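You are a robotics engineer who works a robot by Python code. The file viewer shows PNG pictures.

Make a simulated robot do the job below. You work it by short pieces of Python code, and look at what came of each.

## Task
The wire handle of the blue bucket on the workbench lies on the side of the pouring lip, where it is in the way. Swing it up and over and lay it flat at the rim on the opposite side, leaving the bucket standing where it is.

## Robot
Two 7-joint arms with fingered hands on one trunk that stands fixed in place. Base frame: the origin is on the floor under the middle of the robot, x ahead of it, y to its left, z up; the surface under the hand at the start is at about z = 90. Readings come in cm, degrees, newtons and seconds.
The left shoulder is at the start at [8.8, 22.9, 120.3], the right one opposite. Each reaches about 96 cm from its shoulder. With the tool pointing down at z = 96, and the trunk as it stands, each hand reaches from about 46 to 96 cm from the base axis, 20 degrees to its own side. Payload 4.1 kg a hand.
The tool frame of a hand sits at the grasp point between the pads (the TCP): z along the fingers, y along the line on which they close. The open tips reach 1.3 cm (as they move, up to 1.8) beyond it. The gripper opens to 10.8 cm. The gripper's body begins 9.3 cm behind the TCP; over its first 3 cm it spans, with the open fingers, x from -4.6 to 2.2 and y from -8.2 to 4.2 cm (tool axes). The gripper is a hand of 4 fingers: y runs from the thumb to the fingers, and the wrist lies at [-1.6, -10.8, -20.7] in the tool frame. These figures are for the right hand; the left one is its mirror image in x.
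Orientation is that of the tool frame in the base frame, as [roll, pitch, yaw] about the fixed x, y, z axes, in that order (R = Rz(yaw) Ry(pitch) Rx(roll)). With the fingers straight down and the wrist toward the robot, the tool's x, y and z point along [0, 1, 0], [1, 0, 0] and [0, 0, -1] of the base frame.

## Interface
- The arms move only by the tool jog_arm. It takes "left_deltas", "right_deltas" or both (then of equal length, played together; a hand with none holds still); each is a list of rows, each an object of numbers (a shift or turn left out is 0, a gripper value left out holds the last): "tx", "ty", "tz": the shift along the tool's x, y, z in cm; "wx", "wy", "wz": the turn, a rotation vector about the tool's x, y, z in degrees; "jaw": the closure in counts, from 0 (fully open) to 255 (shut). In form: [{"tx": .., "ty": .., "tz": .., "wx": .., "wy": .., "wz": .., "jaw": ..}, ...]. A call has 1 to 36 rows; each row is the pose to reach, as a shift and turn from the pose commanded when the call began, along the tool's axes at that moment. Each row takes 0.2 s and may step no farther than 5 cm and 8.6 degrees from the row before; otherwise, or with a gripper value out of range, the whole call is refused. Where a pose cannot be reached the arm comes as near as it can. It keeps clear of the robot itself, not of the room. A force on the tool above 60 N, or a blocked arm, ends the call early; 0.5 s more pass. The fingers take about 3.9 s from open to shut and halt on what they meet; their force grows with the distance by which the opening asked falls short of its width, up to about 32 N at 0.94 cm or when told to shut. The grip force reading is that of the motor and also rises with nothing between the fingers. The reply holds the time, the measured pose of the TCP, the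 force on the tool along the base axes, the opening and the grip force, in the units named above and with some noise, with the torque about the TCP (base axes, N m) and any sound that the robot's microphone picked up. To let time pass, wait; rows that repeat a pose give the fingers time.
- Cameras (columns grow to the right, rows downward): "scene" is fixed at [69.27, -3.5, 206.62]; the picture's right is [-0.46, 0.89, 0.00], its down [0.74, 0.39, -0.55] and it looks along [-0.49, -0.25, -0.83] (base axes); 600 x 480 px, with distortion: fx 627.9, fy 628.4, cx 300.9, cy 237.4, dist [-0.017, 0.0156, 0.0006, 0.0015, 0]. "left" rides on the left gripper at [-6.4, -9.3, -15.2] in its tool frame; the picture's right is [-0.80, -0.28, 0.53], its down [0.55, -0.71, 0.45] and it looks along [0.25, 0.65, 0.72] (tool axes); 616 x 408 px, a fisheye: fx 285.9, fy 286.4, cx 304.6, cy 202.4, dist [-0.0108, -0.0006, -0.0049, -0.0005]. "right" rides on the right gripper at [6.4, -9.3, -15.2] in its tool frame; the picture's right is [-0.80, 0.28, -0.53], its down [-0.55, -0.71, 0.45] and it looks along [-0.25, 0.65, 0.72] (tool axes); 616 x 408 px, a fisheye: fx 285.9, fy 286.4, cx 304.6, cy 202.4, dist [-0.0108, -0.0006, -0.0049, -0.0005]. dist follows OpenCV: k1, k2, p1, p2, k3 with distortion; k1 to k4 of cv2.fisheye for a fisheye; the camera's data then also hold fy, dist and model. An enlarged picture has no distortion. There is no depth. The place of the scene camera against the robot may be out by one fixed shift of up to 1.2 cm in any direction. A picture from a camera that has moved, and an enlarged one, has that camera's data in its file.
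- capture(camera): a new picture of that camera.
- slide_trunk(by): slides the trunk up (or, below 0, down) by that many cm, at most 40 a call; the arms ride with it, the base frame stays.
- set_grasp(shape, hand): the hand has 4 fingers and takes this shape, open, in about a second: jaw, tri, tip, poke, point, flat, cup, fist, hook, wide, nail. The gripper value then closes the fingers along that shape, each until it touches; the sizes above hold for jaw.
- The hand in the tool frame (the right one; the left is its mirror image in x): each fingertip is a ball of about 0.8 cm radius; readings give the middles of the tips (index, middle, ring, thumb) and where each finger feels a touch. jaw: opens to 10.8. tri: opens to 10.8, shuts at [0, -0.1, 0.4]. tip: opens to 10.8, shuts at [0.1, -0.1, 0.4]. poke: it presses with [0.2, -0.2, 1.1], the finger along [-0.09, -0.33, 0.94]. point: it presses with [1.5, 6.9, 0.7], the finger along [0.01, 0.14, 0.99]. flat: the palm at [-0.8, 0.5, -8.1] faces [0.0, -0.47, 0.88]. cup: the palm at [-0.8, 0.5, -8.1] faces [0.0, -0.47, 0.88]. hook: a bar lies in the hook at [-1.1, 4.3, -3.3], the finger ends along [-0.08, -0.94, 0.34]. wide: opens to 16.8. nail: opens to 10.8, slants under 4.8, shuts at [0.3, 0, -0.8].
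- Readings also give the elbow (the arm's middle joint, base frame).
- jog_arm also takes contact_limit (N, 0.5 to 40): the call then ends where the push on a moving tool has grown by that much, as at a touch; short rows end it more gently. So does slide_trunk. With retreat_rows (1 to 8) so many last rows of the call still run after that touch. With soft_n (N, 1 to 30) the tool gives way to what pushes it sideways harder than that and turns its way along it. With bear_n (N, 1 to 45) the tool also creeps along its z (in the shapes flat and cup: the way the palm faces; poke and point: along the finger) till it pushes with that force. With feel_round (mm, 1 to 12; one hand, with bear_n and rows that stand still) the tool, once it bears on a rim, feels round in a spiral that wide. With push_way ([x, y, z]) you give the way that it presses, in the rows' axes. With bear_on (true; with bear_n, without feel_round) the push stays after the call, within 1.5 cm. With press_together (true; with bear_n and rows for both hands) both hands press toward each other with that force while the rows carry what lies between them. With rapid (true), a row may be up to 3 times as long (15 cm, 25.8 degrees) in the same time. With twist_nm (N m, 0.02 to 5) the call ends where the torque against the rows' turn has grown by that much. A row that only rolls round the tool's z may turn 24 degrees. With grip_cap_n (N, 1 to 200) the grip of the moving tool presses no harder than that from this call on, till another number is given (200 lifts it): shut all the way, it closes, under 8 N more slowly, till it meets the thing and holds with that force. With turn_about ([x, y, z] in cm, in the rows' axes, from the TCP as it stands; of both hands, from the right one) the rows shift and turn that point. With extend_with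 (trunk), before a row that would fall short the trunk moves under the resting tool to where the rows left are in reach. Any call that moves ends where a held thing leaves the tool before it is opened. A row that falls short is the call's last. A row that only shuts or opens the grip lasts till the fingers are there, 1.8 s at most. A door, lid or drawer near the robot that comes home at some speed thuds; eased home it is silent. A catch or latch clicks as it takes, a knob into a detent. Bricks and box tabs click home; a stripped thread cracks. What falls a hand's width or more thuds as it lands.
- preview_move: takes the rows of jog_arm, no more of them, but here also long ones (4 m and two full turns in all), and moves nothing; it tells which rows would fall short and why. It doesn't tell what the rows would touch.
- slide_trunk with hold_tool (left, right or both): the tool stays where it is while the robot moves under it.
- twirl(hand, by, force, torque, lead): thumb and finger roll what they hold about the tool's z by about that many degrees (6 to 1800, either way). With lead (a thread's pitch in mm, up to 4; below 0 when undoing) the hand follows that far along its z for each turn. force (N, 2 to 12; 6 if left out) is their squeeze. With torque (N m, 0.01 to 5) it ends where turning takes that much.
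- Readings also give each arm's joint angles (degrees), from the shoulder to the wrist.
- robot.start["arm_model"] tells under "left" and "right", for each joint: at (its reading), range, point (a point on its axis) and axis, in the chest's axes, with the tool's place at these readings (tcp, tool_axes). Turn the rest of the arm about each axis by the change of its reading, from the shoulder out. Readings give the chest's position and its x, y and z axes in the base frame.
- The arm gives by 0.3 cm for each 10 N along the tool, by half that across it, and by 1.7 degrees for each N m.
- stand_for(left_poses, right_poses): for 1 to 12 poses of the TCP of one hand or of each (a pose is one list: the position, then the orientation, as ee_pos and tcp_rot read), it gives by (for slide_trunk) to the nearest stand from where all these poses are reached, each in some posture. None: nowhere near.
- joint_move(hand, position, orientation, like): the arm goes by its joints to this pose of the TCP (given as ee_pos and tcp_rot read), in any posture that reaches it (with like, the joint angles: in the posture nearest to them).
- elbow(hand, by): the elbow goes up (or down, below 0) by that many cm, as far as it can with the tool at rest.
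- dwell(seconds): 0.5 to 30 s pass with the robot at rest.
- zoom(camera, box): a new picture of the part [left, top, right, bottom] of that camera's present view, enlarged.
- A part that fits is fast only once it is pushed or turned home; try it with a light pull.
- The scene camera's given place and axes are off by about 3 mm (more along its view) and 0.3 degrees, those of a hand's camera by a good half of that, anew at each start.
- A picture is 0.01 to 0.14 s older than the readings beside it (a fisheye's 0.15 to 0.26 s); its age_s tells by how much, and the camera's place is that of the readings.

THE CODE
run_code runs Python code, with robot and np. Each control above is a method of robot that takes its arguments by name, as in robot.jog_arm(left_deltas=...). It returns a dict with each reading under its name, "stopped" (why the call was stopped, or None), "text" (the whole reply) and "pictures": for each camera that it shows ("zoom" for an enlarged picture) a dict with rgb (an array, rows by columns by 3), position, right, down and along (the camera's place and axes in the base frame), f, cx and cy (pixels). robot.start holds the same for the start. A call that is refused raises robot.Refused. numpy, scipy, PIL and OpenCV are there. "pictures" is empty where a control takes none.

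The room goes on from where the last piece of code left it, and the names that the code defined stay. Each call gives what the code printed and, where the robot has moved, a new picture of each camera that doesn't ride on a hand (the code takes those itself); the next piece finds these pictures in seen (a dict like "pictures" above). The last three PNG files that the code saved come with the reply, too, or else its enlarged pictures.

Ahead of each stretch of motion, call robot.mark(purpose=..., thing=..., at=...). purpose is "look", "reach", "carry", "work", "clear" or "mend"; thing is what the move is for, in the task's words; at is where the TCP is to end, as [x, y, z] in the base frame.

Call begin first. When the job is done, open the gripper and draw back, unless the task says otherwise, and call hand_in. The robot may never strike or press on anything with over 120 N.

Request:
begin()

```text
The code runs in /workdir/runs/start0.
t: 0.0
left_ee_pos: [63.63, -0.65, 147.93]
left_tcp_rot: [-179.9, 0.1, 90.1]
left_wrist_force: [-0.6, 1.2, -0.8]
left_torque: [0.05, -0.01, 0.01]
left_gripper_width: 10.75
left_finger_force: 0.1
left_shape: jaw
left_fingertips: [[-0.98, 6.05, 0.43], [0.99, 6.11, 0.43], [2.77, 6.19, -0.06], [0.72, -6.17, 0.22]]
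left_joint angles: [124.5, 28.4, -49.3, 59.2, 74.7, -112.0, 54.9]
left_elbow: [38.84, 20.65, 143.69]
right_ee_pos: [22.85, -34.48, 149.05]
right_tcp_rot: [-179.9, -0.2, 90.1]
right_wrist_force: [-0.5, 0.4, 1.2]
right_torque: [0.01, -0.01, 0.0]
right_gripper_width: 10.76
right_finger_force: 0.0
right_shape: jaw
right_fingertips: [[0.93, 6.0, 0.4], [-0.97, 6.13, 0.43], [-2.79, 6.2, 0.01], [-0.69, -6.04, 0.23]]
right_joint angles: [40.2, 135.6, 20.0, 84.8, -46.9, 110.0, -159.1]
right_elbow: [-1.79, -50.56, 143.17]
trunk travel left (down, up): [-67.7, 26.3]
chest position: [0.22, -0.2, 116.98]
chest axes: [[1.0, 0.0004, -0.0025], [-0.0004, 1.0, 0.0017], [0.0025, -0.0017, 1.0]]
at 0 s; pictures: scene
```

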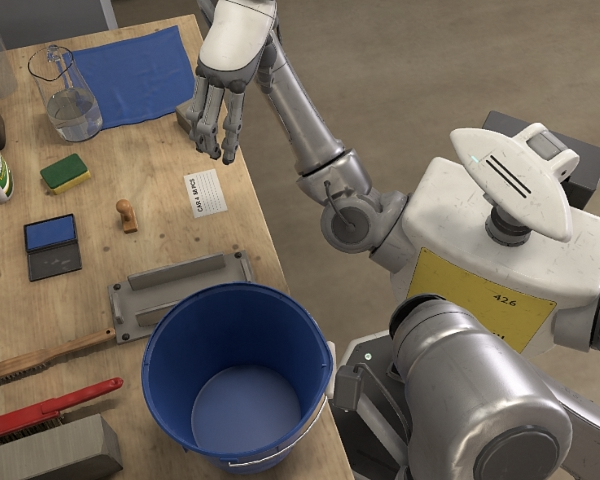

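```python
from PIL import Image
import json
print(robot.start.keys())
print({k:v for k,v in robot.start['pictures']['scene'].items() if k!='rgb'})
print(robot.start['arm_model'])
z=robot.zoom(camera='scene', box=[120,260,370,480])
print({k:v for k,v in z['pictures']['zoom'].items() if k!='rgb'}, z['pictures']['zoom']['rgb'].shape)
Z0=z['pictures']['zoom']
Image.fromarray(Z0['rgb']).save('z0.png')
L0=robot.capture(camera='left')['pictures']['left']
R0=robot.capture(camera='right')['pictures']['right']
Image.fromarray(L0['rgb']).save('l0.png')
Image.fromarray(R0['rgb']).save('r0.png')
print({k:v for k,v in L0.items() if k!='rgb'})
print({k:v for k,v in R0.items() if k!='rgb'})
```

```text
dict_keys(['stopped', 'text', 't', 'left_ee_pos', 'left_tcp_rot', 'left_wrist_force', 'left_torque', 'left_gripper_width', 'left_finger_force', 'left_shape', 'left_fingertips', 'left_joint angles', 'left_elbow', 'right_ee_pos', 'right_tcp_rot', 'right_wrist_force', 'right_torque', 'right_gripper_width', 'right_finger_force', 'right_shape', 'right_fingertips', 'right_joint angles', 'right_elbow', 'trunk travel left (down, up)', 'chest position', 'chest axes', 'pictures', 'arm_model'])
{'position': array([ 69.27,  -3.5 , 206.62]), 'right': array([-0.4627,  0.8865,  0.    ]), 'down': array([ 0.7401,  0.3862, -0.5505]), 'along': array([-0.4881, -0.2547, -0.8348]), 'f': 627.9, 'cx': 300.9, 'cy': 237.4, 'fy': 628.4, 'dist': array([-0.017 ,  0.0156,  0.0006,  0.0015,  0.    ]), 'model': 'radial', 'age_s': 0.031}
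{'left': {'at': [124.49, 28.41, -49.31, 59.25, 74.75, -112.02, 54.89], 'range': [[-66.0, 170.0], [-23.0, 147.0], [-147.0, 147.0], [2.0, 144.0], [-164.0, 164.0], [-115.0, 115.0], [-172.0, 172.0]], 'point': [[6.71, 16.76, 0.02], [8.49, 23.12, 3.27], [17.76, 23.38, 10.05], [38.6, 21.18, 27.04], [43.29, 14.69, 34.63], [52.0, 1.48, 51.83], [55.33, 1.47, 47.45]], 'axis': [[0.0007, -0.9558, -0.2939], [-0.5683, -0.2422, 0.7864], [-0.8069, -0.0228, -0.5902], [0.5358, -0.4487, -0.7153], [-0.199, 0.7561, -0.6234], [-0.6507, -0.5776, -0.4929], [-0.6047, 0.0016, 0.7965]], 'slides': [False, False, False, False, False, False, False], 'tcp': [62.9, -0.19, 31.18], 'tool_axes': [[-0.0015, 1.0, -0.0032], [1.0, 0.0015, 0.0036], [0.0036, -0.0032, -1.0]]}, 'right': {'at': [40.22, 135.58, 20.02, 84.81, -46.87, 110.04, -159.13], 'range': [[-66.0, 170.0], [-23.0, 147.0], [-147.0, 147.0], [2.0, 144.0], [-164.0, 164.0], [-115.0, 115.0], [-172.0, 172.0]], 'point': [[6.71, -16.37, 0.07], [8.11, -23.57, 0.58], [4.57, -31.98, 7.56], [-2.06, -50.33, 26.2], [2.01, -49.19, 36.39], [11.17, -35.56, 53.02], [14.5, -35.56, 48.64]], 'axis': [[-0.0007, -0.9548, 0.2971], [-0.762, -0.1919, -0.6185], [-0.3086, -0.7321, 0.6073], [-0.7958, 0.5484, 0.2568], [0.491, 0.3362, 0.8037], [-0.2854, 0.9337, -0.2162], [0.605, 0.0006, -0.7962]], 'slides': [False, False, False, False, False, False, False], 'tcp': [22.07, -33.94, 32.37], 'tool_axes': [[-0.0019, 1.0, -0.0007], [1.0, 0.0019, 0.004], [0.004, -0.0007, -1.0]]}}
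{'position': array([ 69.27,  -3.5 , 206.62]), 'right': array([-0.4627,  0.8865,  0.    ]), 'down': array([ 0.7401,  0.3862, -0.5505]), 'along': array([-0.4881, -0.2547, -0.8348]), 'f': 1362.8, 'cx': 422.2, 'cy': -49.1, 'age_s': 0.031} (479, 600, 3)
{'position': array([ 54.44,  -7.  , 163.09]), 'right': array([-0.2821, -0.7987, -0.5315]), 'down': array([-0.7085,  0.547 , -0.4458]), 'along': array([ 0.6469,  0.2508, -0.7202]), 'f': 285.9, 'cx': 304.6, 'cy': 202.4, 'fy': 286.4, 'dist': array([-0.0108, -0.0006, -0.0049, -0.0005]), 'model': 'fisheye', 'age_s': 0.254}
{'position': array([ 13.62, -28.04, 164.39]), 'right': array([ 0.2849, -0.7993,  0.5291]), 'down': array([-0.7064, -0.5483, -0.4478]), 'along': array([ 0.648 , -0.2462, -0.7208]), 'f': 285.9, 'cx': 304.6, 'cy': 202.4, 'fy': 286.4, 'dist': array([-0.0108, -0.0006, -0.0049, -0.0005]), 'model': 'fisheye', 'age_s': 0.21}
at 0 s; pictures: z0.png, l0.png, r0.png
```

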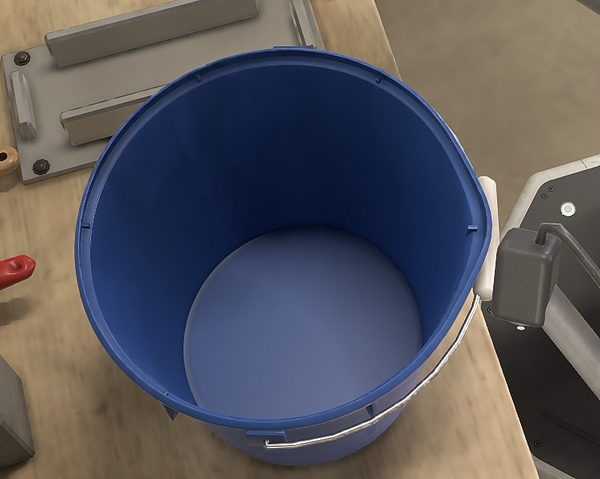

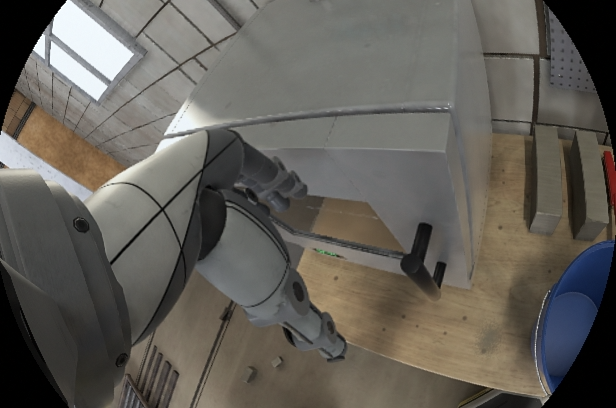

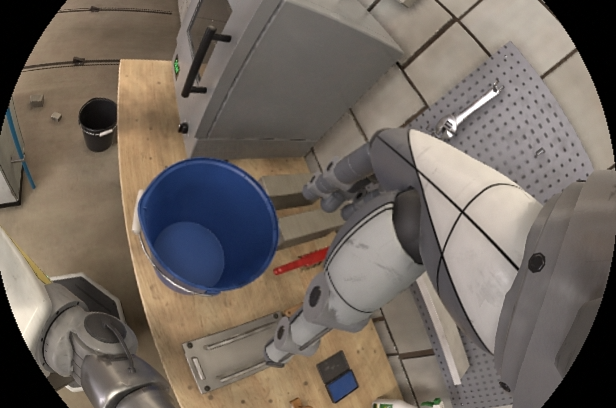

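```python
def zm(cam,box,name):
    p=robot.zoom(camera=cam, box=box)['pictures']['zoom']
    Image.fromarray(p['rgb']).save(name+'.png')
    print(name,p['rgb'].shape,{k:v for k,v in p.items() if k!='rgb'})
    return p
ZR=zm('right',[115,140,295,310],'zr')
ZL=zm('left',[500,220,616,408],'zl')
ZS=zm('scene',[280,310,380,430],'zs')
```

```text
zr (616, 616, 3) {'position': array([ 13.62, -28.04, 164.39]), 'right': array([ 0.2849, -0.7993,  0.5291]), 'down': array([-0.7064, -0.5483, -0.4478]), 'along': array([ 0.648 , -0.2462, -0.7208]), 'f': 763.3, 'cx': 641.5, 'cy': 227.1, 'age_s': 0.21}
zl (616, 616, 3) {'position': array([ 54.44,  -7.  , 163.09]), 'right': array([-0.2821, -0.7987, -0.5315]), 'down': array([-0.7085,  0.547 , -0.4458]), 'along': array([ 0.6469,  0.2508, -0.7202]), 'f': 297.6, 'cx': -22.2, 'cy': -22.2, 'age_s': 0.254}
zs (479, 600, 3) {'position': array([ 69.27,  -3.5 , 206.62]), 'right': array([-0.4627,  0.8865,  0.    ]), 'down': array([ 0.7401,  0.3862, -0.5505]), 'along': array([-0.4881, -0.2547, -0.8348]), 'f': 2503.6, 'cx': 184.2, 'cy': -289.3, 'age_s': 0.031}
at 0 s; pictures: zr.png, zl.png, zs.png
```

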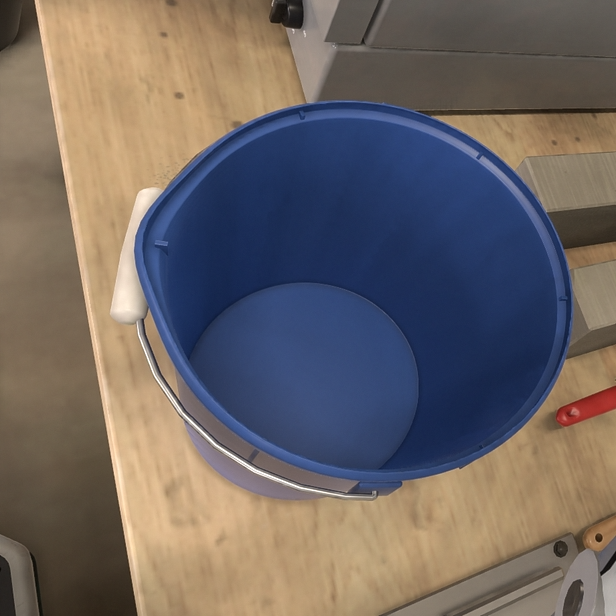

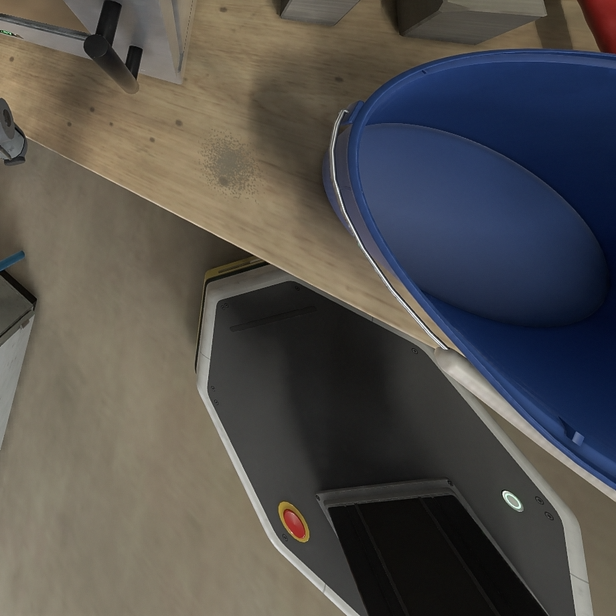

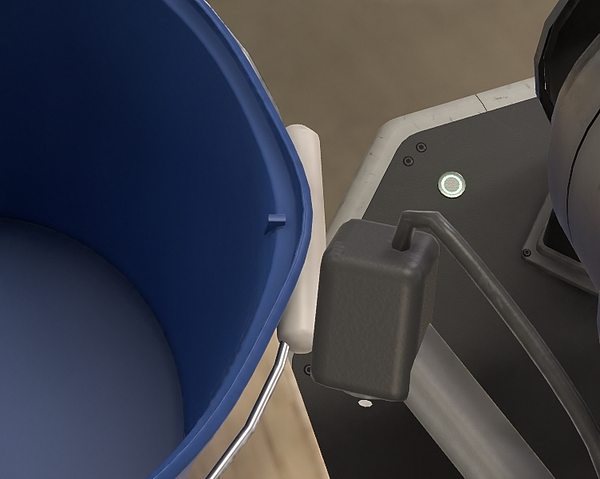

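```python
ZR2=zm('right',[118,180,178,245],'zr2')
ZR3=zm('right',[185,268,245,318],'zr3')
ZS2=zm('scene',[190,420,290,480],'zs2')
```

```text
zr2 (616, 616, 3) {'position': array([ 13.62, -28.04, 164.39]), 'right': array([ 0.2849, -0.7993,  0.5291]), 'down': array([-0.7064, -0.5483, -0.4478]), 'along': array([ 0.648 , -0.2462, -0.7208]), 'f': 2039.1, 'cx': 1585.4, 'cy': 221.3, 'age_s': 0.21}
zr3 (616, 616, 3) {'position': array([ 13.62, -28.04, 164.39]), 'right': array([ 0.2849, -0.7993,  0.5291]), 'down': array([-0.7064, -0.5483, -0.4478]), 'along': array([ 0.648 , -0.2462, -0.7208]), 'f': 2297.9, 'cx': 1101.7, 'cy': -491.4, 'age_s': 0.21}
zs2 (479, 600, 3) {'position': array([ 69.27,  -3.5 , 206.62]), 'right': array([-0.4627,  0.8865,  0.    ]), 'down': array([ 0.7401,  0.3862, -0.5505]), 'along': array([-0.4881, -0.2547, -0.8348]), 'f': 3754.6, 'cx': 665.7, 'cy': -983.6, 'age_s': 0.031}
at 0 s; pictures: zr2.png, zr3.png, zs2.png
```

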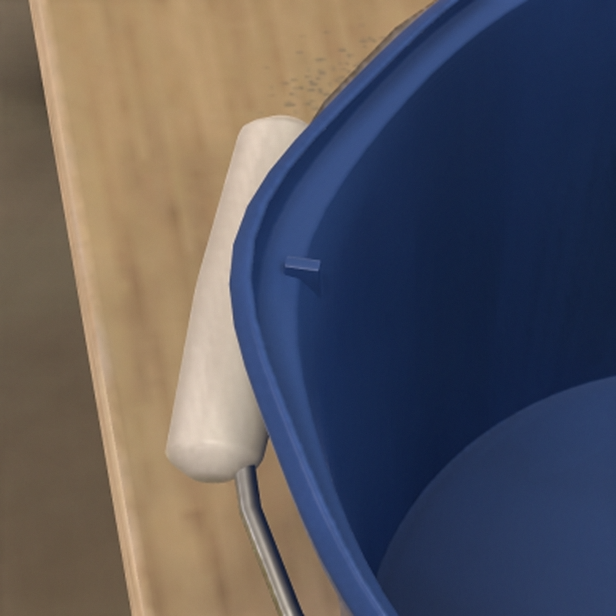

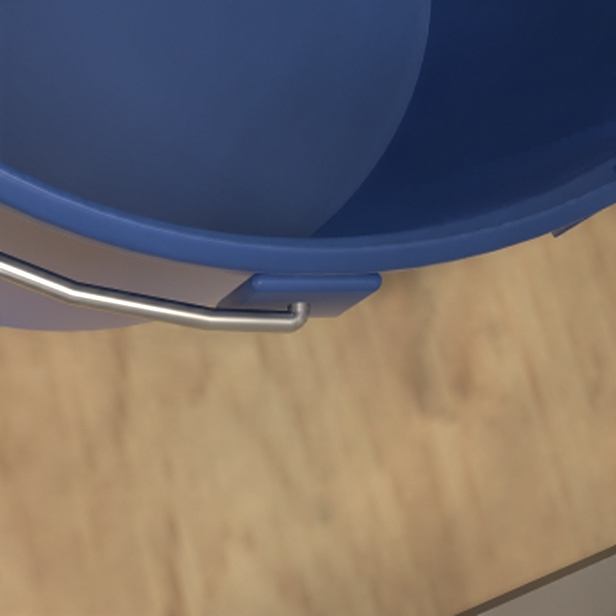

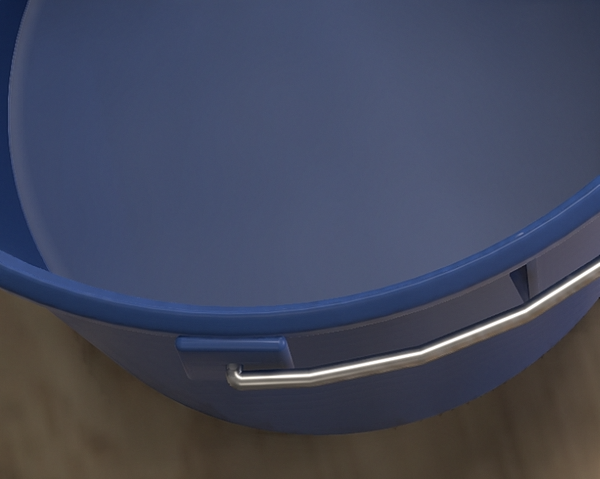

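```python
import cv2
from scipy.optimize import least_squares
from scipy.spatial.transform import Rotation as Rot
def ray(p,uv):
    uv=np.array(uv,float)
    if p.get('model')=='fisheye':
        K=np.array([[p['f'],0,p['cx']],[0,p['fy'],p['cy']],[0,0,1]])
        n=cv2.fisheye.undistortPoints(uv.reshape(1,1,2),K,np.array(p['dist'],float)).ravel()
    elif p.get('model')=='radial':
        K=np.array([[p['f'],0,p['cx']],[0,p['fy'],p['cy']],[0,0,1]])
        n=cv2.undistortPoints(uv.reshape(1,1,2),K,np.array(p['dist'],float)).ravel()
    else:
        n=np.array([(uv[0]-p['cx'])/p['f'],(uv[1]-p['cy'])/p['f']])
    d=p['along']+n[0]*p['right']+n[1]*p['down']
    return np.array(p['position'],float), d/np.linalg.norm(d)
def proj(p,X):
    X=np.atleast_2d(np.array(X,float))-p['position']
    c=np.stack([X@p['right'],X@p['down'],X@p['along']],1)
    if p.get('model')=='fisheye':
        r=np.hypot(c[:,0],c[:,1]); th=np.arctan2(r,c[:,2]); k=p['dist']
        td=th*(1+k[0]*th**2+k[1]*th**4+k[2]*th**6+k[3]*th**8)
        return np.stack([p['cx']+p['f']*td*c[:,0]/r,p['cy']+p['fy']*td*c[:,1]/r],1)
    if p.get('model')=='radial':
        K=np.array([[p['f'],0,p['cx']],[0,p['fy'],p['cy']],[0,0,1]])
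        return cv2.projectPoints(c,np.zeros(3),np.zeros(3),K,np.array(p['dist'],float))[0].reshape(-1,2)
    return np.stack([p['cx']+p['f']*c[:,0]/c[:,2],p['cy']+p['f']*c[:,1]/c[:,2]],1)
def tri(*obs):
    A=np.zeros((3,3));b=np.zeros(3);rs=[]
    for p,uv in obs:
        o,d=ray(p,uv);M=np.eye(3)-np.outer(d,d);A+=M;b+=M@o;rs.append((o,M))
    X=np.linalg.solve(A,b)
    return X.round(2),[round(float(np.linalg.norm(M@(X-o))),2) for o,M in rs]
def onz(p,uv,z):
    o,d=ray(p,uv);return o+d*(z-o[2])/d[2]
np.set_printoptions(precision=2,suppress=True)
print('rib lip',tri((ZS,(277,218)),(ZR2,(302,262)),(ZL,(578,436))))
print('rib lip SR',tri((ZS,(277,218)),(ZR2,(302,262))))
print('rib lip LR',tri((ZL,(578,436)),(ZR2,(302,262))))
print('rib far',tri((Z0,(86,228)),(ZR,(563,298))))
print('rib a',tri((Z0,(380,81)),(ZR,(254,455))))
print('rib b',tri((Z0,(198,79)),(ZR,(481,448))))
print('rib c',tri((Z0,(166,393)),(ZR,(480,155)),(ZL,(424,71))))
print('left pivot',tri((ZS2,(233,378)),(ZL,(343,112))))
print('grip +y end',tri((ZS,(297,338)),(ZR2,(272,132)),(ZL,(450,362))))
print('grip -y end',tri((ZS,(300,135)),(ZR2,(215,455))))
```

```text
rib lip (array([ 34.82, -17.01, 115.2 ]), [0.38, 0.39, 0.04])
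rib lip SR (array([ 34.8 , -17.02, 115.25]), [0.38, 0.38])
rib lip LR (array([ 34.76, -16.83, 115.18]), [0.2, 0.2])
rib far (array([ 47.51, -41.52, 114.55]), [0.36, 0.36])
rib a (array([ 26.97, -28.68, 113.84]), [0.49, 0.49])
rib b (array([ 33.67, -40.81, 114.54]), [0.49, 0.49])
rib c (array([ 54.61, -29.83, 114.89]), [0.46, 0.21, 0.27])
left pivot (array([ 53.68, -23.79, 108.97]), [0.21, 0.21])
grip +y end (array([ 37.99, -14.25, 113.6 ]), [0.63, 0.52, 0.12])
grip -y end (array([ 30.65, -18.06, 113.65]), [0.32, 0.32])
at 0 s; pictures: none, as the robot has not moved
```

```python
ZL2=zm('left',[520,270,580,330],'zl2')
ZL3=zm('left',[525,360,585,408],'zl3')
ZS3=zm('scene',[200,260,300,320],'zs3')
```

```text
zl2 (616, 616, 3) {'position': array([ 54.44,  -7.  , 163.09]), 'right': array([-0.28, -0.8 , -0.53]), 'down': array([-0.71,  0.55, -0.45]), 'along': array([ 0.65,  0.25, -0.72]), 'f': 824.3, 'cx': -804.0, 'cy': -146.4, 'age_s': 0.254}
zl3 (616, 616, 3) {'position': array([ 54.44,  -7.  , 163.09]), 'right': array([-0.28, -0.8 , -0.53]), 'down': array([-0.71,  0.55, -0.45]), 'along': array([ 0.65,  0.25, -0.72]), 'f': 469.4, 'cx': -390.8, 'cy': -390.8, 'age_s': 0.254}
zs3 (479, 600, 3) {'position': array([ 69.27,  -3.5 , 206.62]), 'right': array([-0.46,  0.89,  0.  ]), 'down': array([ 0.74,  0.39, -0.55]), 'along': array([-0.49, -0.25, -0.83]), 'f': 3760.7, 'cx': 605.2, 'cy': -75.7, 'age_s': 0.031}
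at 0 s; pictures: zl2.png, zl3.png, zs3.png
```

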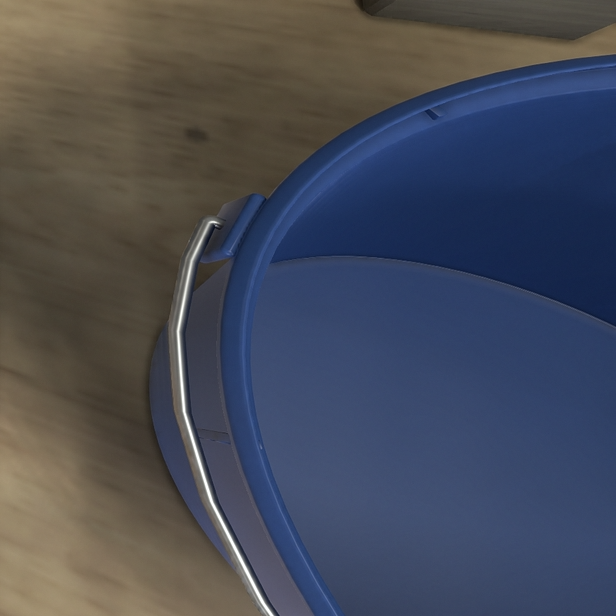

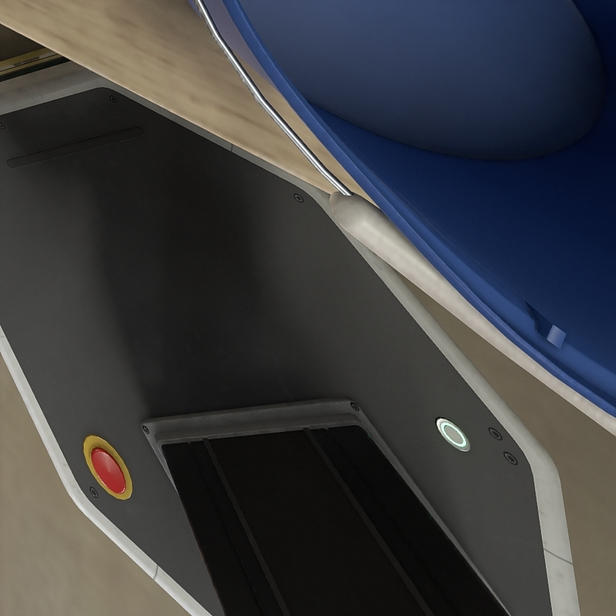

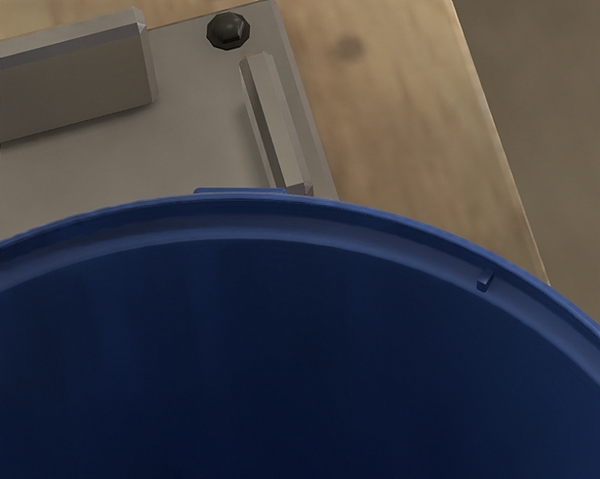

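```python
def blue_contour(p):
    im=p['rgb'].astype(float)
    m=((im[...,2]-im[...,0])>12).astype(np.uint8)
    m=cv2.morphologyEx(m,cv2.MORPH_OPEN,np.ones((3,3),np.uint8))
    cs,_=cv2.findContours(m,cv2.RETR_EXTERNAL,cv2.CHAIN_APPROX_NONE)
    return max(cs,key=cv2.contourArea).reshape(-1,2).astype(float)
cS=blue_contour(Z0); cR=blue_contour(ZR); cL=blue_contour(ZL)
selS=cS[((cS[:,0]<265)&(cS[:,1]<385))|((cS[:,0]>320)&(cS[:,0]<420)&(cS[:,1]<110))][::8]
selR=cR[((cR[:,0]>400)&(cR[:,1]<450))|((cR[:,0]>250)&(cR[:,0]<330)&(cR[:,1]<130))][::8]
selL=cL[(cL[:,0]>375)&(cL[:,0]<610)&(cL[:,1]<100)][::8]
def shifted(p,s,r=None):
    q=dict(p);q['position']=p['position']+s
    if r is not None:
        Rm=Rot.from_rotvec(np.radians(r)).as_matrix()
        for k in('right','down','along'):q[k]=Rm@p[k]
    return q
names='cx cy zr Rr yaw zp hp rrib zrib ang Rh gl'.split()
def model(x):
    cx,cy,zr,Rr,yaw,zp,hp,rrib,zrib,ang,Rh,gl=x[:12]
    u=np.array([np.cos(np.radians(yaw)),np.sin(np.radians(yaw)),0]) # lip dir
    a=np.array([u[1],-u[0],0]) # axis (toward +x)
    return u,a
def res(x):
    cx,cy,zr,Rr,yaw,zp,hp,rrib,zrib,ang,Rh,gl=x[:12]
    sS,sR,sL=x[12:15],x[15:18],x[18:21]; rS,rR,rL=x[21:24],x[24:27],x[27:30]
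    S=lambda p:shifted(p,sS,rS);Rr_=lambda p:shifted(p,sR,rR);L=lambda p:shifted(p,sL,rL)
    u,a=model(x);C=np.array([cx,cy,0]);ez=np.array([0,0,1.])
    out=[]
    for p,sel in((S(Z0),selS),(Rr_(ZR),selR),(L(ZL),selL)):
        for uv in sel:
            X=onz(p,uv,zr);out.append((np.hypot(X[0]-cx,X[1]-cy)-Rr)/0.2)
    def pt(p,uv,X,s=0.08):
        o,d=ray(p,uv);e=(X-o)-d*((X-o)@d);out.extend(e/s)
    def rib(k):
        t=np.radians(yaw+60*k);return C+rrib*np.array([np.cos(t),np.sin(t),0])+zrib*ez
    pt(S(ZS),(277,218),rib(0),.15);pt(Rr_(ZR2),(302,262),rib(0),.15);pt(L(ZL3),(556,335),rib(0),.15)
    pt(S(Z0),(86,228),rib(3));pt(Rr_(ZR),(563,298),rib(3))
    pt(S(ZS3),(486,276),rib(1))
    pt(S(Z0),(198,77),rib(2));pt(Rr_(ZR),(480,154),rib(4));pt(L(ZL2),(435,112),rib(4))
    pt(Rr_(ZR),(302,114),rib(5))
    PL=C+hp*a+zp*ez;PR=C-hp*a+zp*ez
    pt(S(ZS2),(234,380),PL);pt(L(ZL2),(208,221),PL);pt(Rr_(ZR3),(299,320),PR)
    G=C+zp*ez+Rh*(np.cos(np.radians(ang))*u+np.sin(np.radians(ang))*ez)
    pt(S(ZS),(297,336),G+gl*a,.2);pt(Rr_(ZR2),(276,138),G+gl*a,.25);pt(L(ZL3),(352,212),G+gl*a,.3)
    pt(S(ZS),(299,138),G-gl*a,.2);pt(Rr_(ZR2),(215,452),G-gl*a,.2)
    out.extend(sS/0.8);out.extend(sR/0.2);out.extend(sL/0.2);out.extend(rS/0.3);out.extend(rR/0.25);out.extend(rL/0.25)
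    return np.array(out)
x0=np.r_[41,-29,116,15,117,113,15.5,13.8,115,0,15,4.2,np.zeros(18)]
fit=least_squares(res,x0)
cov=np.linalg.inv(fit.jac.T@fit.jac)
for n,v,s in zip(names,fit.x,np.sqrt(np.diag(cov))):print(n,round(v,2),round(s,2))
print(fit.x[12:].reshape(-1,3),fit.cost,len(fit.fun))
print(fit.fun[len(selS)+len(selR)+len(selL):].reshape(-1,3))
```

```text
cx 40.92 0.21
cy -28.97 0.24
zr 115.52 0.48
Rr 14.11 0.12
yaw 117.26 0.19
zp 113.87 0.56
hp 14.76 0.13
rrib 13.66 0.11
zrib 114.85 0.48
ang -2.45 1.56
Rh 14.66 0.16
gl 4.06 0.11
[[-0.47  0.37 -0.54]
 [-0.   -0.05 -0.01]
 [ 0.03  0.02  0.04]
 [ 0.07 -0.04 -0.1 ]
 [-0.1   0.07  0.13]
 [ 0.03 -0.05 -0.12]] 9.07396237792005 226
[[ 0.38 -0.27 -0.1 ]
 [-0.13 -0.96 -0.28]
 [-0.31  0.58  0.01]
 [-1.01 -1.2   0.74]
 [ 0.58  0.16  0.35]
 [ 0.41 -0.09 -0.16]
 [ 0.94  0.19 -0.44]
 [-0.38 -0.1  -0.31]
 [ 0.92 -0.31  0.15]
 [-0.25  0.27 -0.12]
 [ 0.12  0.56 -0.14]
 [ 0.35 -0.36  0.11]
 [ 0.34  0.45  0.03]
 [-0.42  0.79  0.05]
 [ 0.34 -0.64 -0.02]
 [-0.34  0.29  0.07]
 [ 0.18 -0.32 -0.02]
 [-0.01 -0.26 -0.05]
 [-0.59  0.47 -0.68]
 [-0.02 -0.24 -0.04]
 [ 0.17  0.12  0.21]
 [ 0.24 -0.13 -0.34]
 [-0.39  0.27  0.51]
 [ 0.12 -0.21 -0.48]]
at 0 s; pictures: none, as the robot has not moved
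```

```python
X=fit.x
u,a=model(X);ez=np.array([0,0,1.]);C=np.array([X[0],X[1],X[5]])
S=lambda p:shifted(p,X[12:15],X[21:24]);Rc=lambda p:shifted(p,X[15:18],X[24:27]);Lc=lambda p:shifted(p,X[18:21],X[27:30])
def loc(P):
    d=np.array(P)-C;return np.array([d@u,d@a,d[2]])
print('lip from scene')
cz=blue_contour(ZS)
for uv in cz[(cz[:,0]>170)&(cz[:,1]>2)&(cz[:,1]<470)][::20]:
    l=loc(onz(S(ZS),uv,X[2]));print(uv,l,round(np.hypot(l[0],l[1]),2))
print('grip edges')
for uv in[(320,140),(322,200),(316,300),(314,340),(277,335)]:
    print(loc(onz(S(ZS),uv,113.4)))
for uv in[(300,124),(297,353)]:
    print(loc(onz(S(ZS),uv,113.4)))
o,d1=ray(Rc(ZR2),(168,440));o,d2=ray(Rc(ZR2),(265,455))
G=C+14.66*u-4*a
print('dia',np.linalg.norm(d1-d2)*np.linalg.norm(G-o))
ZH=zm('scene',[150,20,310,180],'zh')
ZH2=zm('right',[250,110,470,380],'zh2')
```

```text
lip from scene
[186. 469.] [10.25  9.82  1.66] 14.19
[202. 449.] [10.83  9.09  1.66] 14.14
[217. 429.] [11.38  8.36  1.66] 14.12
[231. 409.] [11.89  7.62  1.66] 14.12
[243. 389.] [12.34  6.87  1.66] 14.12
[254. 369.] [12.75  6.12  1.66] 14.14
[264. 349.] [13.13  5.36  1.66] 14.18
[274. 329.] [13.51  4.6   1.66] 14.27
[284. 309.] [13.9   3.83  1.66] 14.42
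[293. 289.] [14.25  3.05  1.66] 14.58
[301. 269.] [14.57  2.26  1.66] 14.75
[307. 249.] [14.82  1.47  1.66] 14.89
[311. 229.] [14.99  0.67  1.66] 15.0
[312. 209.] [15.05 -0.14  1.66] 15.05
[309. 189.] [14.95 -0.95  1.66] 14.98
[303. 169.] [14.74 -1.77  1.66] 14.84
[295. 149.] [14.45 -2.6   1.66] 14.68
[285. 129.] [14.07 -3.44  1.66] 14.49
[275. 109.] [13.7  -4.28  1.66] 14.35
[265.  89.] [13.32 -5.13  1.66] 14.27
[253.  69.] [12.86 -5.99  1.66] 14.18
[241.  49.] [12.39 -6.86  1.66] 14.16
[228.  29.] [11.88 -7.74  1.66] 14.17
[212.   9.] [11.24 -8.62  1.66] 14.17
grip edges
[15.55 -3.91 -0.47]
[15.56 -1.38 -0.47]
[15.22  2.7  -0.47]
[15.11  4.27 -0.47]
[13.7   4.08 -0.47]
[14.77 -4.59 -0.47]
[14.45  4.78 -0.47]
dia 1.826298483124277
zh (479, 600, 3) {'position': array([ 69.27,  -3.5 , 206.62]), 'right': array([-0.46,  0.89,  0.  ]), 'down': array([ 0.74,  0.39, -0.55]), 'along': array([-0.49, -0.25, -0.83]), 'f': 1870.1, 'cx': 512.1, 'cy': 649.5, 'age_s': 0.031}
zh2 (616, 616, 3) {'position': array([ 13.62, -28.04, 164.39]), 'right': array([ 0.28, -0.8 ,  0.53]), 'down': array([-0.71, -0.55, -0.45]), 'along': array([ 0.65, -0.25, -0.72]), 'f': 502.0, 'cx': 166.6, 'cy': 192.0, 'age_s': 0.21}
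at 0 s; pictures: zh.png, zh2.png
```

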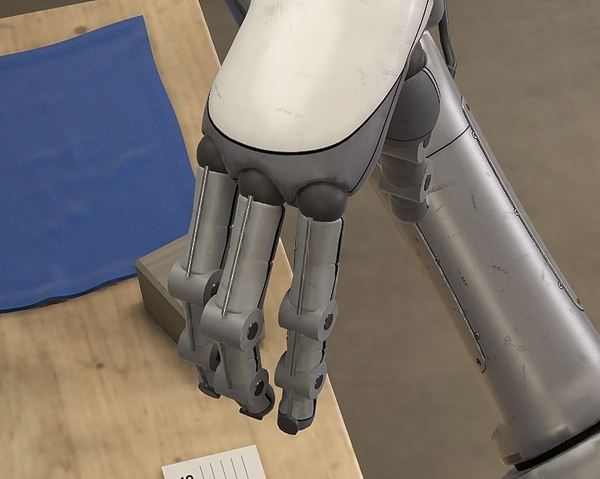

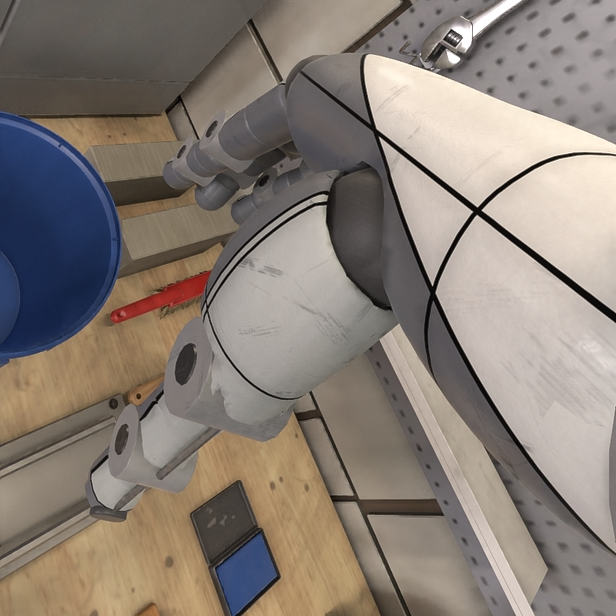

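```python
st=robot.start
def Rof(rpy):return Rot.from_euler('xyz',rpy,degrees=True).as_matrix()
R0m=Rof(st['right_tcp_rot']);P0=np.array(st['right_ee_pos'])
def totool(Pw,P=P0,R=R0m):return R.T@(np.array(Pw)-P)
for n,s_,r_ in[('PIP',(305,312),(220,143)),('DIP',(298,375),(187,165)),('tip',(295,415),(177,177)),('th1',(405,150),(228,380)),('th2',(405,180),(152,450)),('thtip',(410,205),(115,490))]:
    Xw,e=tri((S(ZH),s_),(Rc(ZH2),r_));print(n,totool(Xw),e)
def onx(p,uv,x):
    o,d=ray(p,uv);o=totool(o);d=R0m.T@d;return o+d*(x-o[0])/d[0]
for n,r_,x in[('MCP',(290,105),1.4),('PIP',(220,143),1.15),('DIP',(187,165),1.0),('tip',(177,177),.9),('th1',(228,380),0),('th2',(152,450),-.4),('thtip',(115,490),-.7)]:
    print(n,onx(ZH2,r_,x))
print(proj(ZH2,P0+np.array(st['right_fingertips'])@R0m.T),proj(S(ZH),P0+np.array(st['right_fingertips'])@R0m.T))
AM=st['arm_model']
chP=np.array(st['chest position']);chR=np.array(st['chest axes']).T
def fk(q,hand='right',dz=0):
    m=AM[hand];R=np.eye(3);t=np.zeros(3);pts=[]
    for i in range(7):
        p=np.array(m['point'][i]);ax=np.array(m['axis'][i]);ax=ax/np.linalg.norm(ax)
        pts.append(R@p+t)
        Ri=Rot.from_rotvec(ax*np.radians(q[i]-m['at'][i])).as_matrix()
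        t=t+R@(p-Ri@p);R=R@Ri
    P=R@np.array(m['tcp'])+t;Rt=R@np.array(m['tool_axes']).T
    o=chP+[0,0,dz]
    return o+chR@P,chR@Rt,o+np.array(pts)@chR.T
q0=np.array(st['right_joint angles'])
print(fk(q0))
```

```text
PIP [ 1.1   4.73 -3.79] [0.14, 0.14]
DIP [ 0.98  5.61 -1.02] [0.12, 0.12]
tip [0.82 6.23 0.67] [0.09, 0.09]
th1 [ 0.12 -4.12 -5.03] [0.48, 0.48]
th2 [-0.5  -5.39 -1.8 ] [0.15, 0.15]
thtip [-0.87 -6.23  0.48] [0.16, 0.16]
MCP [ 1.4   3.   -7.87]
PIP [ 1.15  5.01 -3.51]
DIP [ 1.    5.98 -0.63]
tip [0.9  5.92 0.28]
th1 [ 0.   -4.32 -5.63]
th2 [-0.4  -5.48 -2.2 ]
thtip [-0.7  -6.32 -0.12]
[[175.52 176.64]
 [208.62 197.93]
 [244.72 214.24]
 [112.61 479.98]] [[297.95 406.36]
 [256.   392.62]
 [215.5  371.28]
 [408.28 202.6 ]]
(array([ 22.42, -34.19, 149.24]), array([[-0.,  1.,  0.],
       [ 1.,  0.,  0.],
       [ 0.,  0., -1.]]), array([[  6.94, -16.57, 117.01],
       [  8.34, -23.77, 117.5 ],
       [  4.82, -32.19, 124.48],
       [ -1.76, -50.57, 143.11],
       [  2.34, -49.44, 153.29],
       [ 11.56, -35.84, 169.91],
       [ 14.88, -35.84, 165.53]]))
at 0 s; pictures: none, as the robot has not moved
```

```python
lim=np.array(AM['right']['range'])
def Rhand(phi,psi=0):
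    f=np.radians(phi)
    z=-np.cos(f)*ez-np.sin(f)*u;y=np.cos(f)*u-np.sin(f)*ez
    return np.stack([np.cross(y,z),y,z],1)@Rot.from_euler('y',psi,degrees=True).as_matrix()
def W(uu,aa,hh):return C+uu*u+aa*a+hh*ez
def ik(P,R,qi,dz=0,w=0.003,hand='right'):
    def r(q):
        p,Rt,_=fk(q,hand,dz)
        return np.r_[p-P,np.degrees(Rot.from_matrix(Rt@R.T).as_rotvec())*0.5,w*(q-qi)]
    s=least_squares(r,np.clip(qi,lim[:,0]+1,lim[:,1]-1),bounds=(lim[:,0],lim[:,1]),max_nfev=60)
    return s.x,np.linalg.norm(s.fun[:6])
rng=np.random.default_rng(0)
poses=[(W(14.3,4.2,0.8),Rhand(65)),(W(0,2,14.6),Rhand(0)),(W(-14.6,2,0.8),Rhand(-65))]
for P,R in poses:
    print('pose',P,Rot.from_matrix(R).as_euler('xyz',degrees=True))
    sols=[]
    for k in range(24):
        qi=rng.uniform(lim[:,0],lim[:,1]) if k else q0
        q,e=ik(P,R,qi)
        if e<0.1:sols.append(q)
    for q in sorted(sols,key=lambda q:(q[5]>0,fk(q)[2][3][2])):print(q.round(0),'elbow',fk(q)[2][3].round(0),'wrist',fk(q)[2][5].round(0))
print(robot.stand_for(right_poses=[list(P)+list(Rot.from_matrix(R).as_euler('xyz',degrees=True)) for P,R in poses])['text'])
```

```text
pose [ 38.1  -14.34 114.67] [-115.      0.   -152.74]
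[ 104.   43.  -58.  142.  122. -115.    6.] elbow [ 43. -34. 134.] wrist [ 33.  -1. 133.]
[106.  42. -69. 121. -74. 115. 163.] elbow [ 43. -33. 134.] wrist [ 33.  -1. 133.]
[ 170.   27. -147.  125.  -36.   51.  118.] elbow [ 17. -16. 158.] wrist [ 33.  -1. 133.]
[ 170.   27. -147.  125.  -36.   51.  118.] elbow [ 17. -16. 158.] wrist [ 33.  -1. 133.]
pose [ 42.7  -28.06 128.47] [-180.      0.   -152.74]
[  73.   68.   -8.  104.  148. -115.  -30.] elbow [ 33. -53. 123.] wrist [ 49. -37. 149.]
[  92.   84.  -43.  104.  155. -103.  -49.] elbow [ 26. -55. 132.] wrist [ 49. -37. 149.]
[132.  88. -96. 103. 163. -95. -66.] elbow [ 20. -53. 141.] wrist [ 49. -37. 149.]
[ 76.  69. -27.  89. -43. 115. 126.] elbow [ 34. -52. 124.] wrist [ 49. -37. 149.]
[ 76.  69. -27.  89. -43. 115. 126.] elbow [ 34. -52. 124.] wrist [ 49. -37. 149.]
[108.  87. -82.  93. -28. 100. 103.] elbow [ 24. -55. 135.] wrist [ 49. -37. 149.]
[-39. 135.  53.  87. -16.  98.  88.] elbow [ 20. -51. 141.] wrist [ 49. -37. 149.]
[-38. 135.  51.  87. -15.  97.  87.] elbow [ 20. -51. 141.] wrist [ 49. -37. 149.]
[-18. 145.  18.  90.  -3.  95.  72.] elbow [ 17. -46. 147.] wrist [ 49. -37. 149.]
[-16. 147.  13.  91.  -0.  95.  69.] elbow [ 16. -45. 148.] wrist [ 49. -37. 149.]
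[155.  13. 130. 105.  35. 115.   2.] elbow [ 26. -12. 153.] wrist [ 49. -37. 149.]
[159.  18. 137. 105.  33. 110.   9.] elbow [ 24. -15. 155.] wrist [ 49. -37. 149.]
pose [ 49.38 -41.04 114.67] [ 115.      0.   -152.74]
by: -10.0
at 0 s; pictures: scene
```

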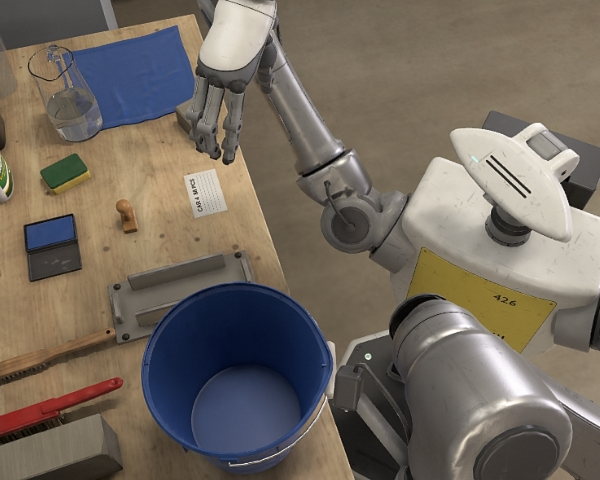

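```python
import time
def rodr(ax,t):
    K=np.array([[0,-ax[2],ax[1]],[ax[2],0,-ax[0]],[-ax[1],ax[0],0]]);return np.eye(3)+np.sin(t)*K+(1-np.cos(t))*K@K
MM={h:dict(p=np.array(AM[h]['point']),ax=np.array(AM[h]['axis'])/np.linalg.norm(AM[h]['axis'],axis=1)[:,None],at=np.array(AM[h]['at']),tcp=np.array(AM[h]['tcp']),R=np.array(AM[h]['tool_axes']).T) for h in('left','right')}
def fk2(q,hand,dz):
    m=MM[hand];R=np.eye(3);t=np.zeros(3);pts=[];axs=[]
    for i in range(7):
        p=m['p'][i];pts.append(R@p+t);axs.append(R@m['ax'][i])
        Ri=rodr(m['ax'][i],np.radians(q[i]-m['at'][i]));t=t+R@(p-Ri@p);R=R@Ri
    o=chP+[0,0,dz]
    return o+chR@(R@m['tcp']+t),chR@R@m['R'],o+np.array(pts)@chR.T,np.array(axs)@chR.T
def marg(q):return np.minimum(q-lim[:,0],lim[:,1]-q)
def ik2(P,R,qi,hand,dz,it=80):
    q=np.array(qi,float)
    for k in range(it):
        p,Rt,pts,axs=fk2(q,hand,dz)
        e=np.r_[P-p,30*cv2.Rodrigues(R@Rt.T)[0].ravel()]
        J=np.vstack([np.cross(axs,p-pts).T,30*axs.T])*np.pi/180
        Jp=J.T@np.linalg.inv(J@J.T+1e-3*np.eye(6))
        g=np.exp(-np.clip((q-lim[:,0])/15,-2,50))-np.exp(-np.clip((lim[:,1]-q)/15,-2,50))
        dq=Jp@e+((np.eye(7)-Jp@J)@g*8 if k<it-8 else 0)
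        q=q+dq*min(1,15/np.abs(dq).max())
    return q,np.linalg.norm(e)
def follow(poses,qi,hand,dz):
    out=[]
    for P,R in poses:
        qi,e=ik2(P,R,qi,hand,dz,50);out.append((qi,e))
    return out
t0=time.time()
ths=np.linspace(0,180,7)
for dz in(0,12,24):
  for ps,pe,psm,pse in[(50,-45,0,0),(50,-45,-20,-20),(50,-50,-25,-40),(60,-60,-25,-40)]:
    poses=[(W(14.4*np.cos(np.radians(t)),np.interp(t,[0,60],[4.2,1]),14.4*np.sin(np.radians(t))),Rhand(np.interp(t,[0,180],[ps,pe]),np.interp(t,[0,90,180],[0,psm,pse]))) for t in ths]
    for nm,qi in(('A',[106,42,-69,121,-74,115,163]),('B',[104,43,-58,142,122,-115,6])):
        o=follow(poses,qi,'right',dz)
        print(dz,ps,pe,psm,pse,nm,[(int(marg(q).min()),int(marg(q).argmin())+1) if e<.2 else 'X' for q,e in o])
print(time.time()-t0)
def RhandL(phi,psi=0):return Rhand(phi)@np.diag([-1,-1,1])@Rot.from_euler('y',psi,degrees=True).as_matrix()
qL0=np.array(st['left_joint angles'])
for dz in(0,12,24):
  for ps,pe in[(45,-15),(35,-5)]:
    poses=[(W(14.4*np.cos(np.radians(t)),np.interp(t,[0,60,150],[3.3,1,-2]),14.4*np.sin(np.radians(t))),RhandL(np.interp(t,[0,180],[ps,pe]))) for t in ths]
    o=follow(poses,qL0,'left',dz)
    print('L',dz,ps,pe,[(int(marg(q).min()),int(marg(q).argmin())+1) if e<.2 else 'X' for q,e in o],o[0][0].round(0),o[-1][0].round(0))
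```

```text
0 50 -45 0 0 A [(22, 4), (27, 4), (22, 6), (16, 6), (9, 6), (3, 6), (-1, 6)]
0 50 -45 0 0 B [(2, 4), (10, 4), (14, 5), (7, 5), (2, 5), (-1, 6), (-6, 6)]
0 50 -45 -20 -20 A [(22, 4), (24, 4), (28, 6), (28, 6), (23, 6), (18, 6), (13, 6)]
0 50 -45 -20 -20 B [(2, 4), (6, 4), (15, 4), (10, 5), (2, 5), (9, 5), (6, 6)]
0 50 -50 -25 -40 A [(22, 4), (23, 4), (29, 4), (32, 6), (31, 6), (29, 6), (26, 6)]
0 50 -50 -25 -40 B [(2, 4), (6, 4), (14, 4), (8, 5), (-4, 5), (9, 5), (18, 6)]
0 60 -60 -25 -40 A [(21, 4), (22, 4), (28, 4), (32, 6), (31, 6), (27, 6), (23, 6)]
0 60 -60 -25 -40 B [(1, 4), (4, 4), (13, 4), (8, 5), (-7, 5), (11, 5), (18, 6)]
12 50 -45 0 0 A [(13, 7), (17, 4), (23, 4), (28, 6), (19, 6), (10, 6), (1, 6)]
12 50 -45 0 0 B [(-5, 4), (-2, 4), (7, 4), (14, 5), (6, 5), (5, 5), (-3, 6)]
12 50 -45 -20 -20 A [(13, 7), (13, 4), (17, 4), (28, 4), (34, 6), (25, 6), (15, 6)]
12 50 -45 -20 -20 B [(-5, 4), (-6, 4), (0, 4), (15, 5), (2, 5), (4, 5), (7, 6)]
code10:23: RuntimeWarning: divide by zero encountered in scalar divide
  q=q+dq*min(1,15/np.abs(dq).max())
12 50 -50 -25 -40 A [(13, 7), (13, 4), (16, 4), (26, 4), (37, 4), (33, 6), (25, 6)]
12 50 -50 -25 -40 B [(-5, 4), (-7, 4), (0, 4), (12, 5), (-4, 5), (-7, 5), (17, 6)]
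12 60 -60 -25 -40 A [(8, 7), (12, 4), (15, 4), (26, 4), (38, 4), (30, 6), (20, 6)]
12 60 -60 -25 -40 B [(-4, 4), (-8, 4), (-2, 4), (12, 5), (-6, 5), (8, 5), (15, 6)]
24 50 -45 0 0 A [(6, 7), (14, 4), (18, 4), (31, 4), (29, 6), (16, 6), (1, 6)]
24 50 -45 0 0 B [(-3, 4), (-8, 4), (-1, 4), (15, 4), (12, 5), (10, 5), (-2, 6)]
24 50 -45 -20 -20 A [(6, 7), (10, 4), (11, 4), (22, 4), (39, 4), (29, 6), (15, 6)]
24 50 -45 -20 -20 B [(-3, 4), (-12, 4), (-9, 4), (6, 4), (6, 5), (8, 5), (8, 6)]
24 50 -50 -25 -40 A [(6, 7), (9, 4), (10, 4), (21, 4), (35, 4), (36, 6), (23, 6)]
24 50 -50 -25 -40 B [(-3, 4), (-13, 4), (-10, 4), (6, 4), (-1, 5), (14, 5), (14, 6)]
24 60 -60 -25 -40 A [(0, 7), (8, 4), (9, 4), (20, 4), (36, 4), (32, 6), (17, 6)]
24 60 -60 -25 -40 B [(-1, 4), (-13, 4), (-12, 4), (6, 4), (-5, 5), (15, 5), (10, 6)]
1.3373744487762451
L 0 45 -15 [(-5, 4), (-1, 4), (13, 4), (34, 4), (35, 2), (20, 2), (4, 2)] [ 73.  33. -73. 150.   2. -68.  78.] [129. -19. -68.  35. 107. -75.  19.]
L 0 35 -5 [(-5, 4), (0, 4), (15, 4), (34, 4), (36, 2), (24, 2), (16, 2)] [ 78.  32. -67. 150.  21. -72.  76.] [125.  -7. -75.  62.  99. -60.  36.]
L 12 45 -15 [(1, 4), (-1, 4), (8, 4), (25, 4), (33, 2), (19, 2), (5, 2)] [ 55.  31. -84. 142. -19. -58.  74.] [118. -18. -80.  50. 102. -63.  29.]
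L 12 35 -5 [(-1, 4), (-1, 4), (9, 4), (25, 4), (34, 2), (22, 2), (13, 2)] [ 62.  30. -82. 145.  -2. -66.  72.] [116.  -9. -84.  69.  88. -51.  45.]
L 24 45 -15 [(15, 4), (5, 4), (9, 4), (24, 4), (28, 2), (15, 2), (0, 2)] [ 38.  31. -86. 128. -35. -41.  75.] [106. -23. -87.  49.  92. -56.  32.]
L 24 35 -5 [(10, 4), (4, 4), (10, 4), (24, 4), (29, 2), (18, 2), (8, 2)] [ 46.  30. -89. 133. -18. -53.  69.] [103. -15. -91.  67.  75. -46.  50.]
at 0 s; pictures: none, as the robot has not moved
```

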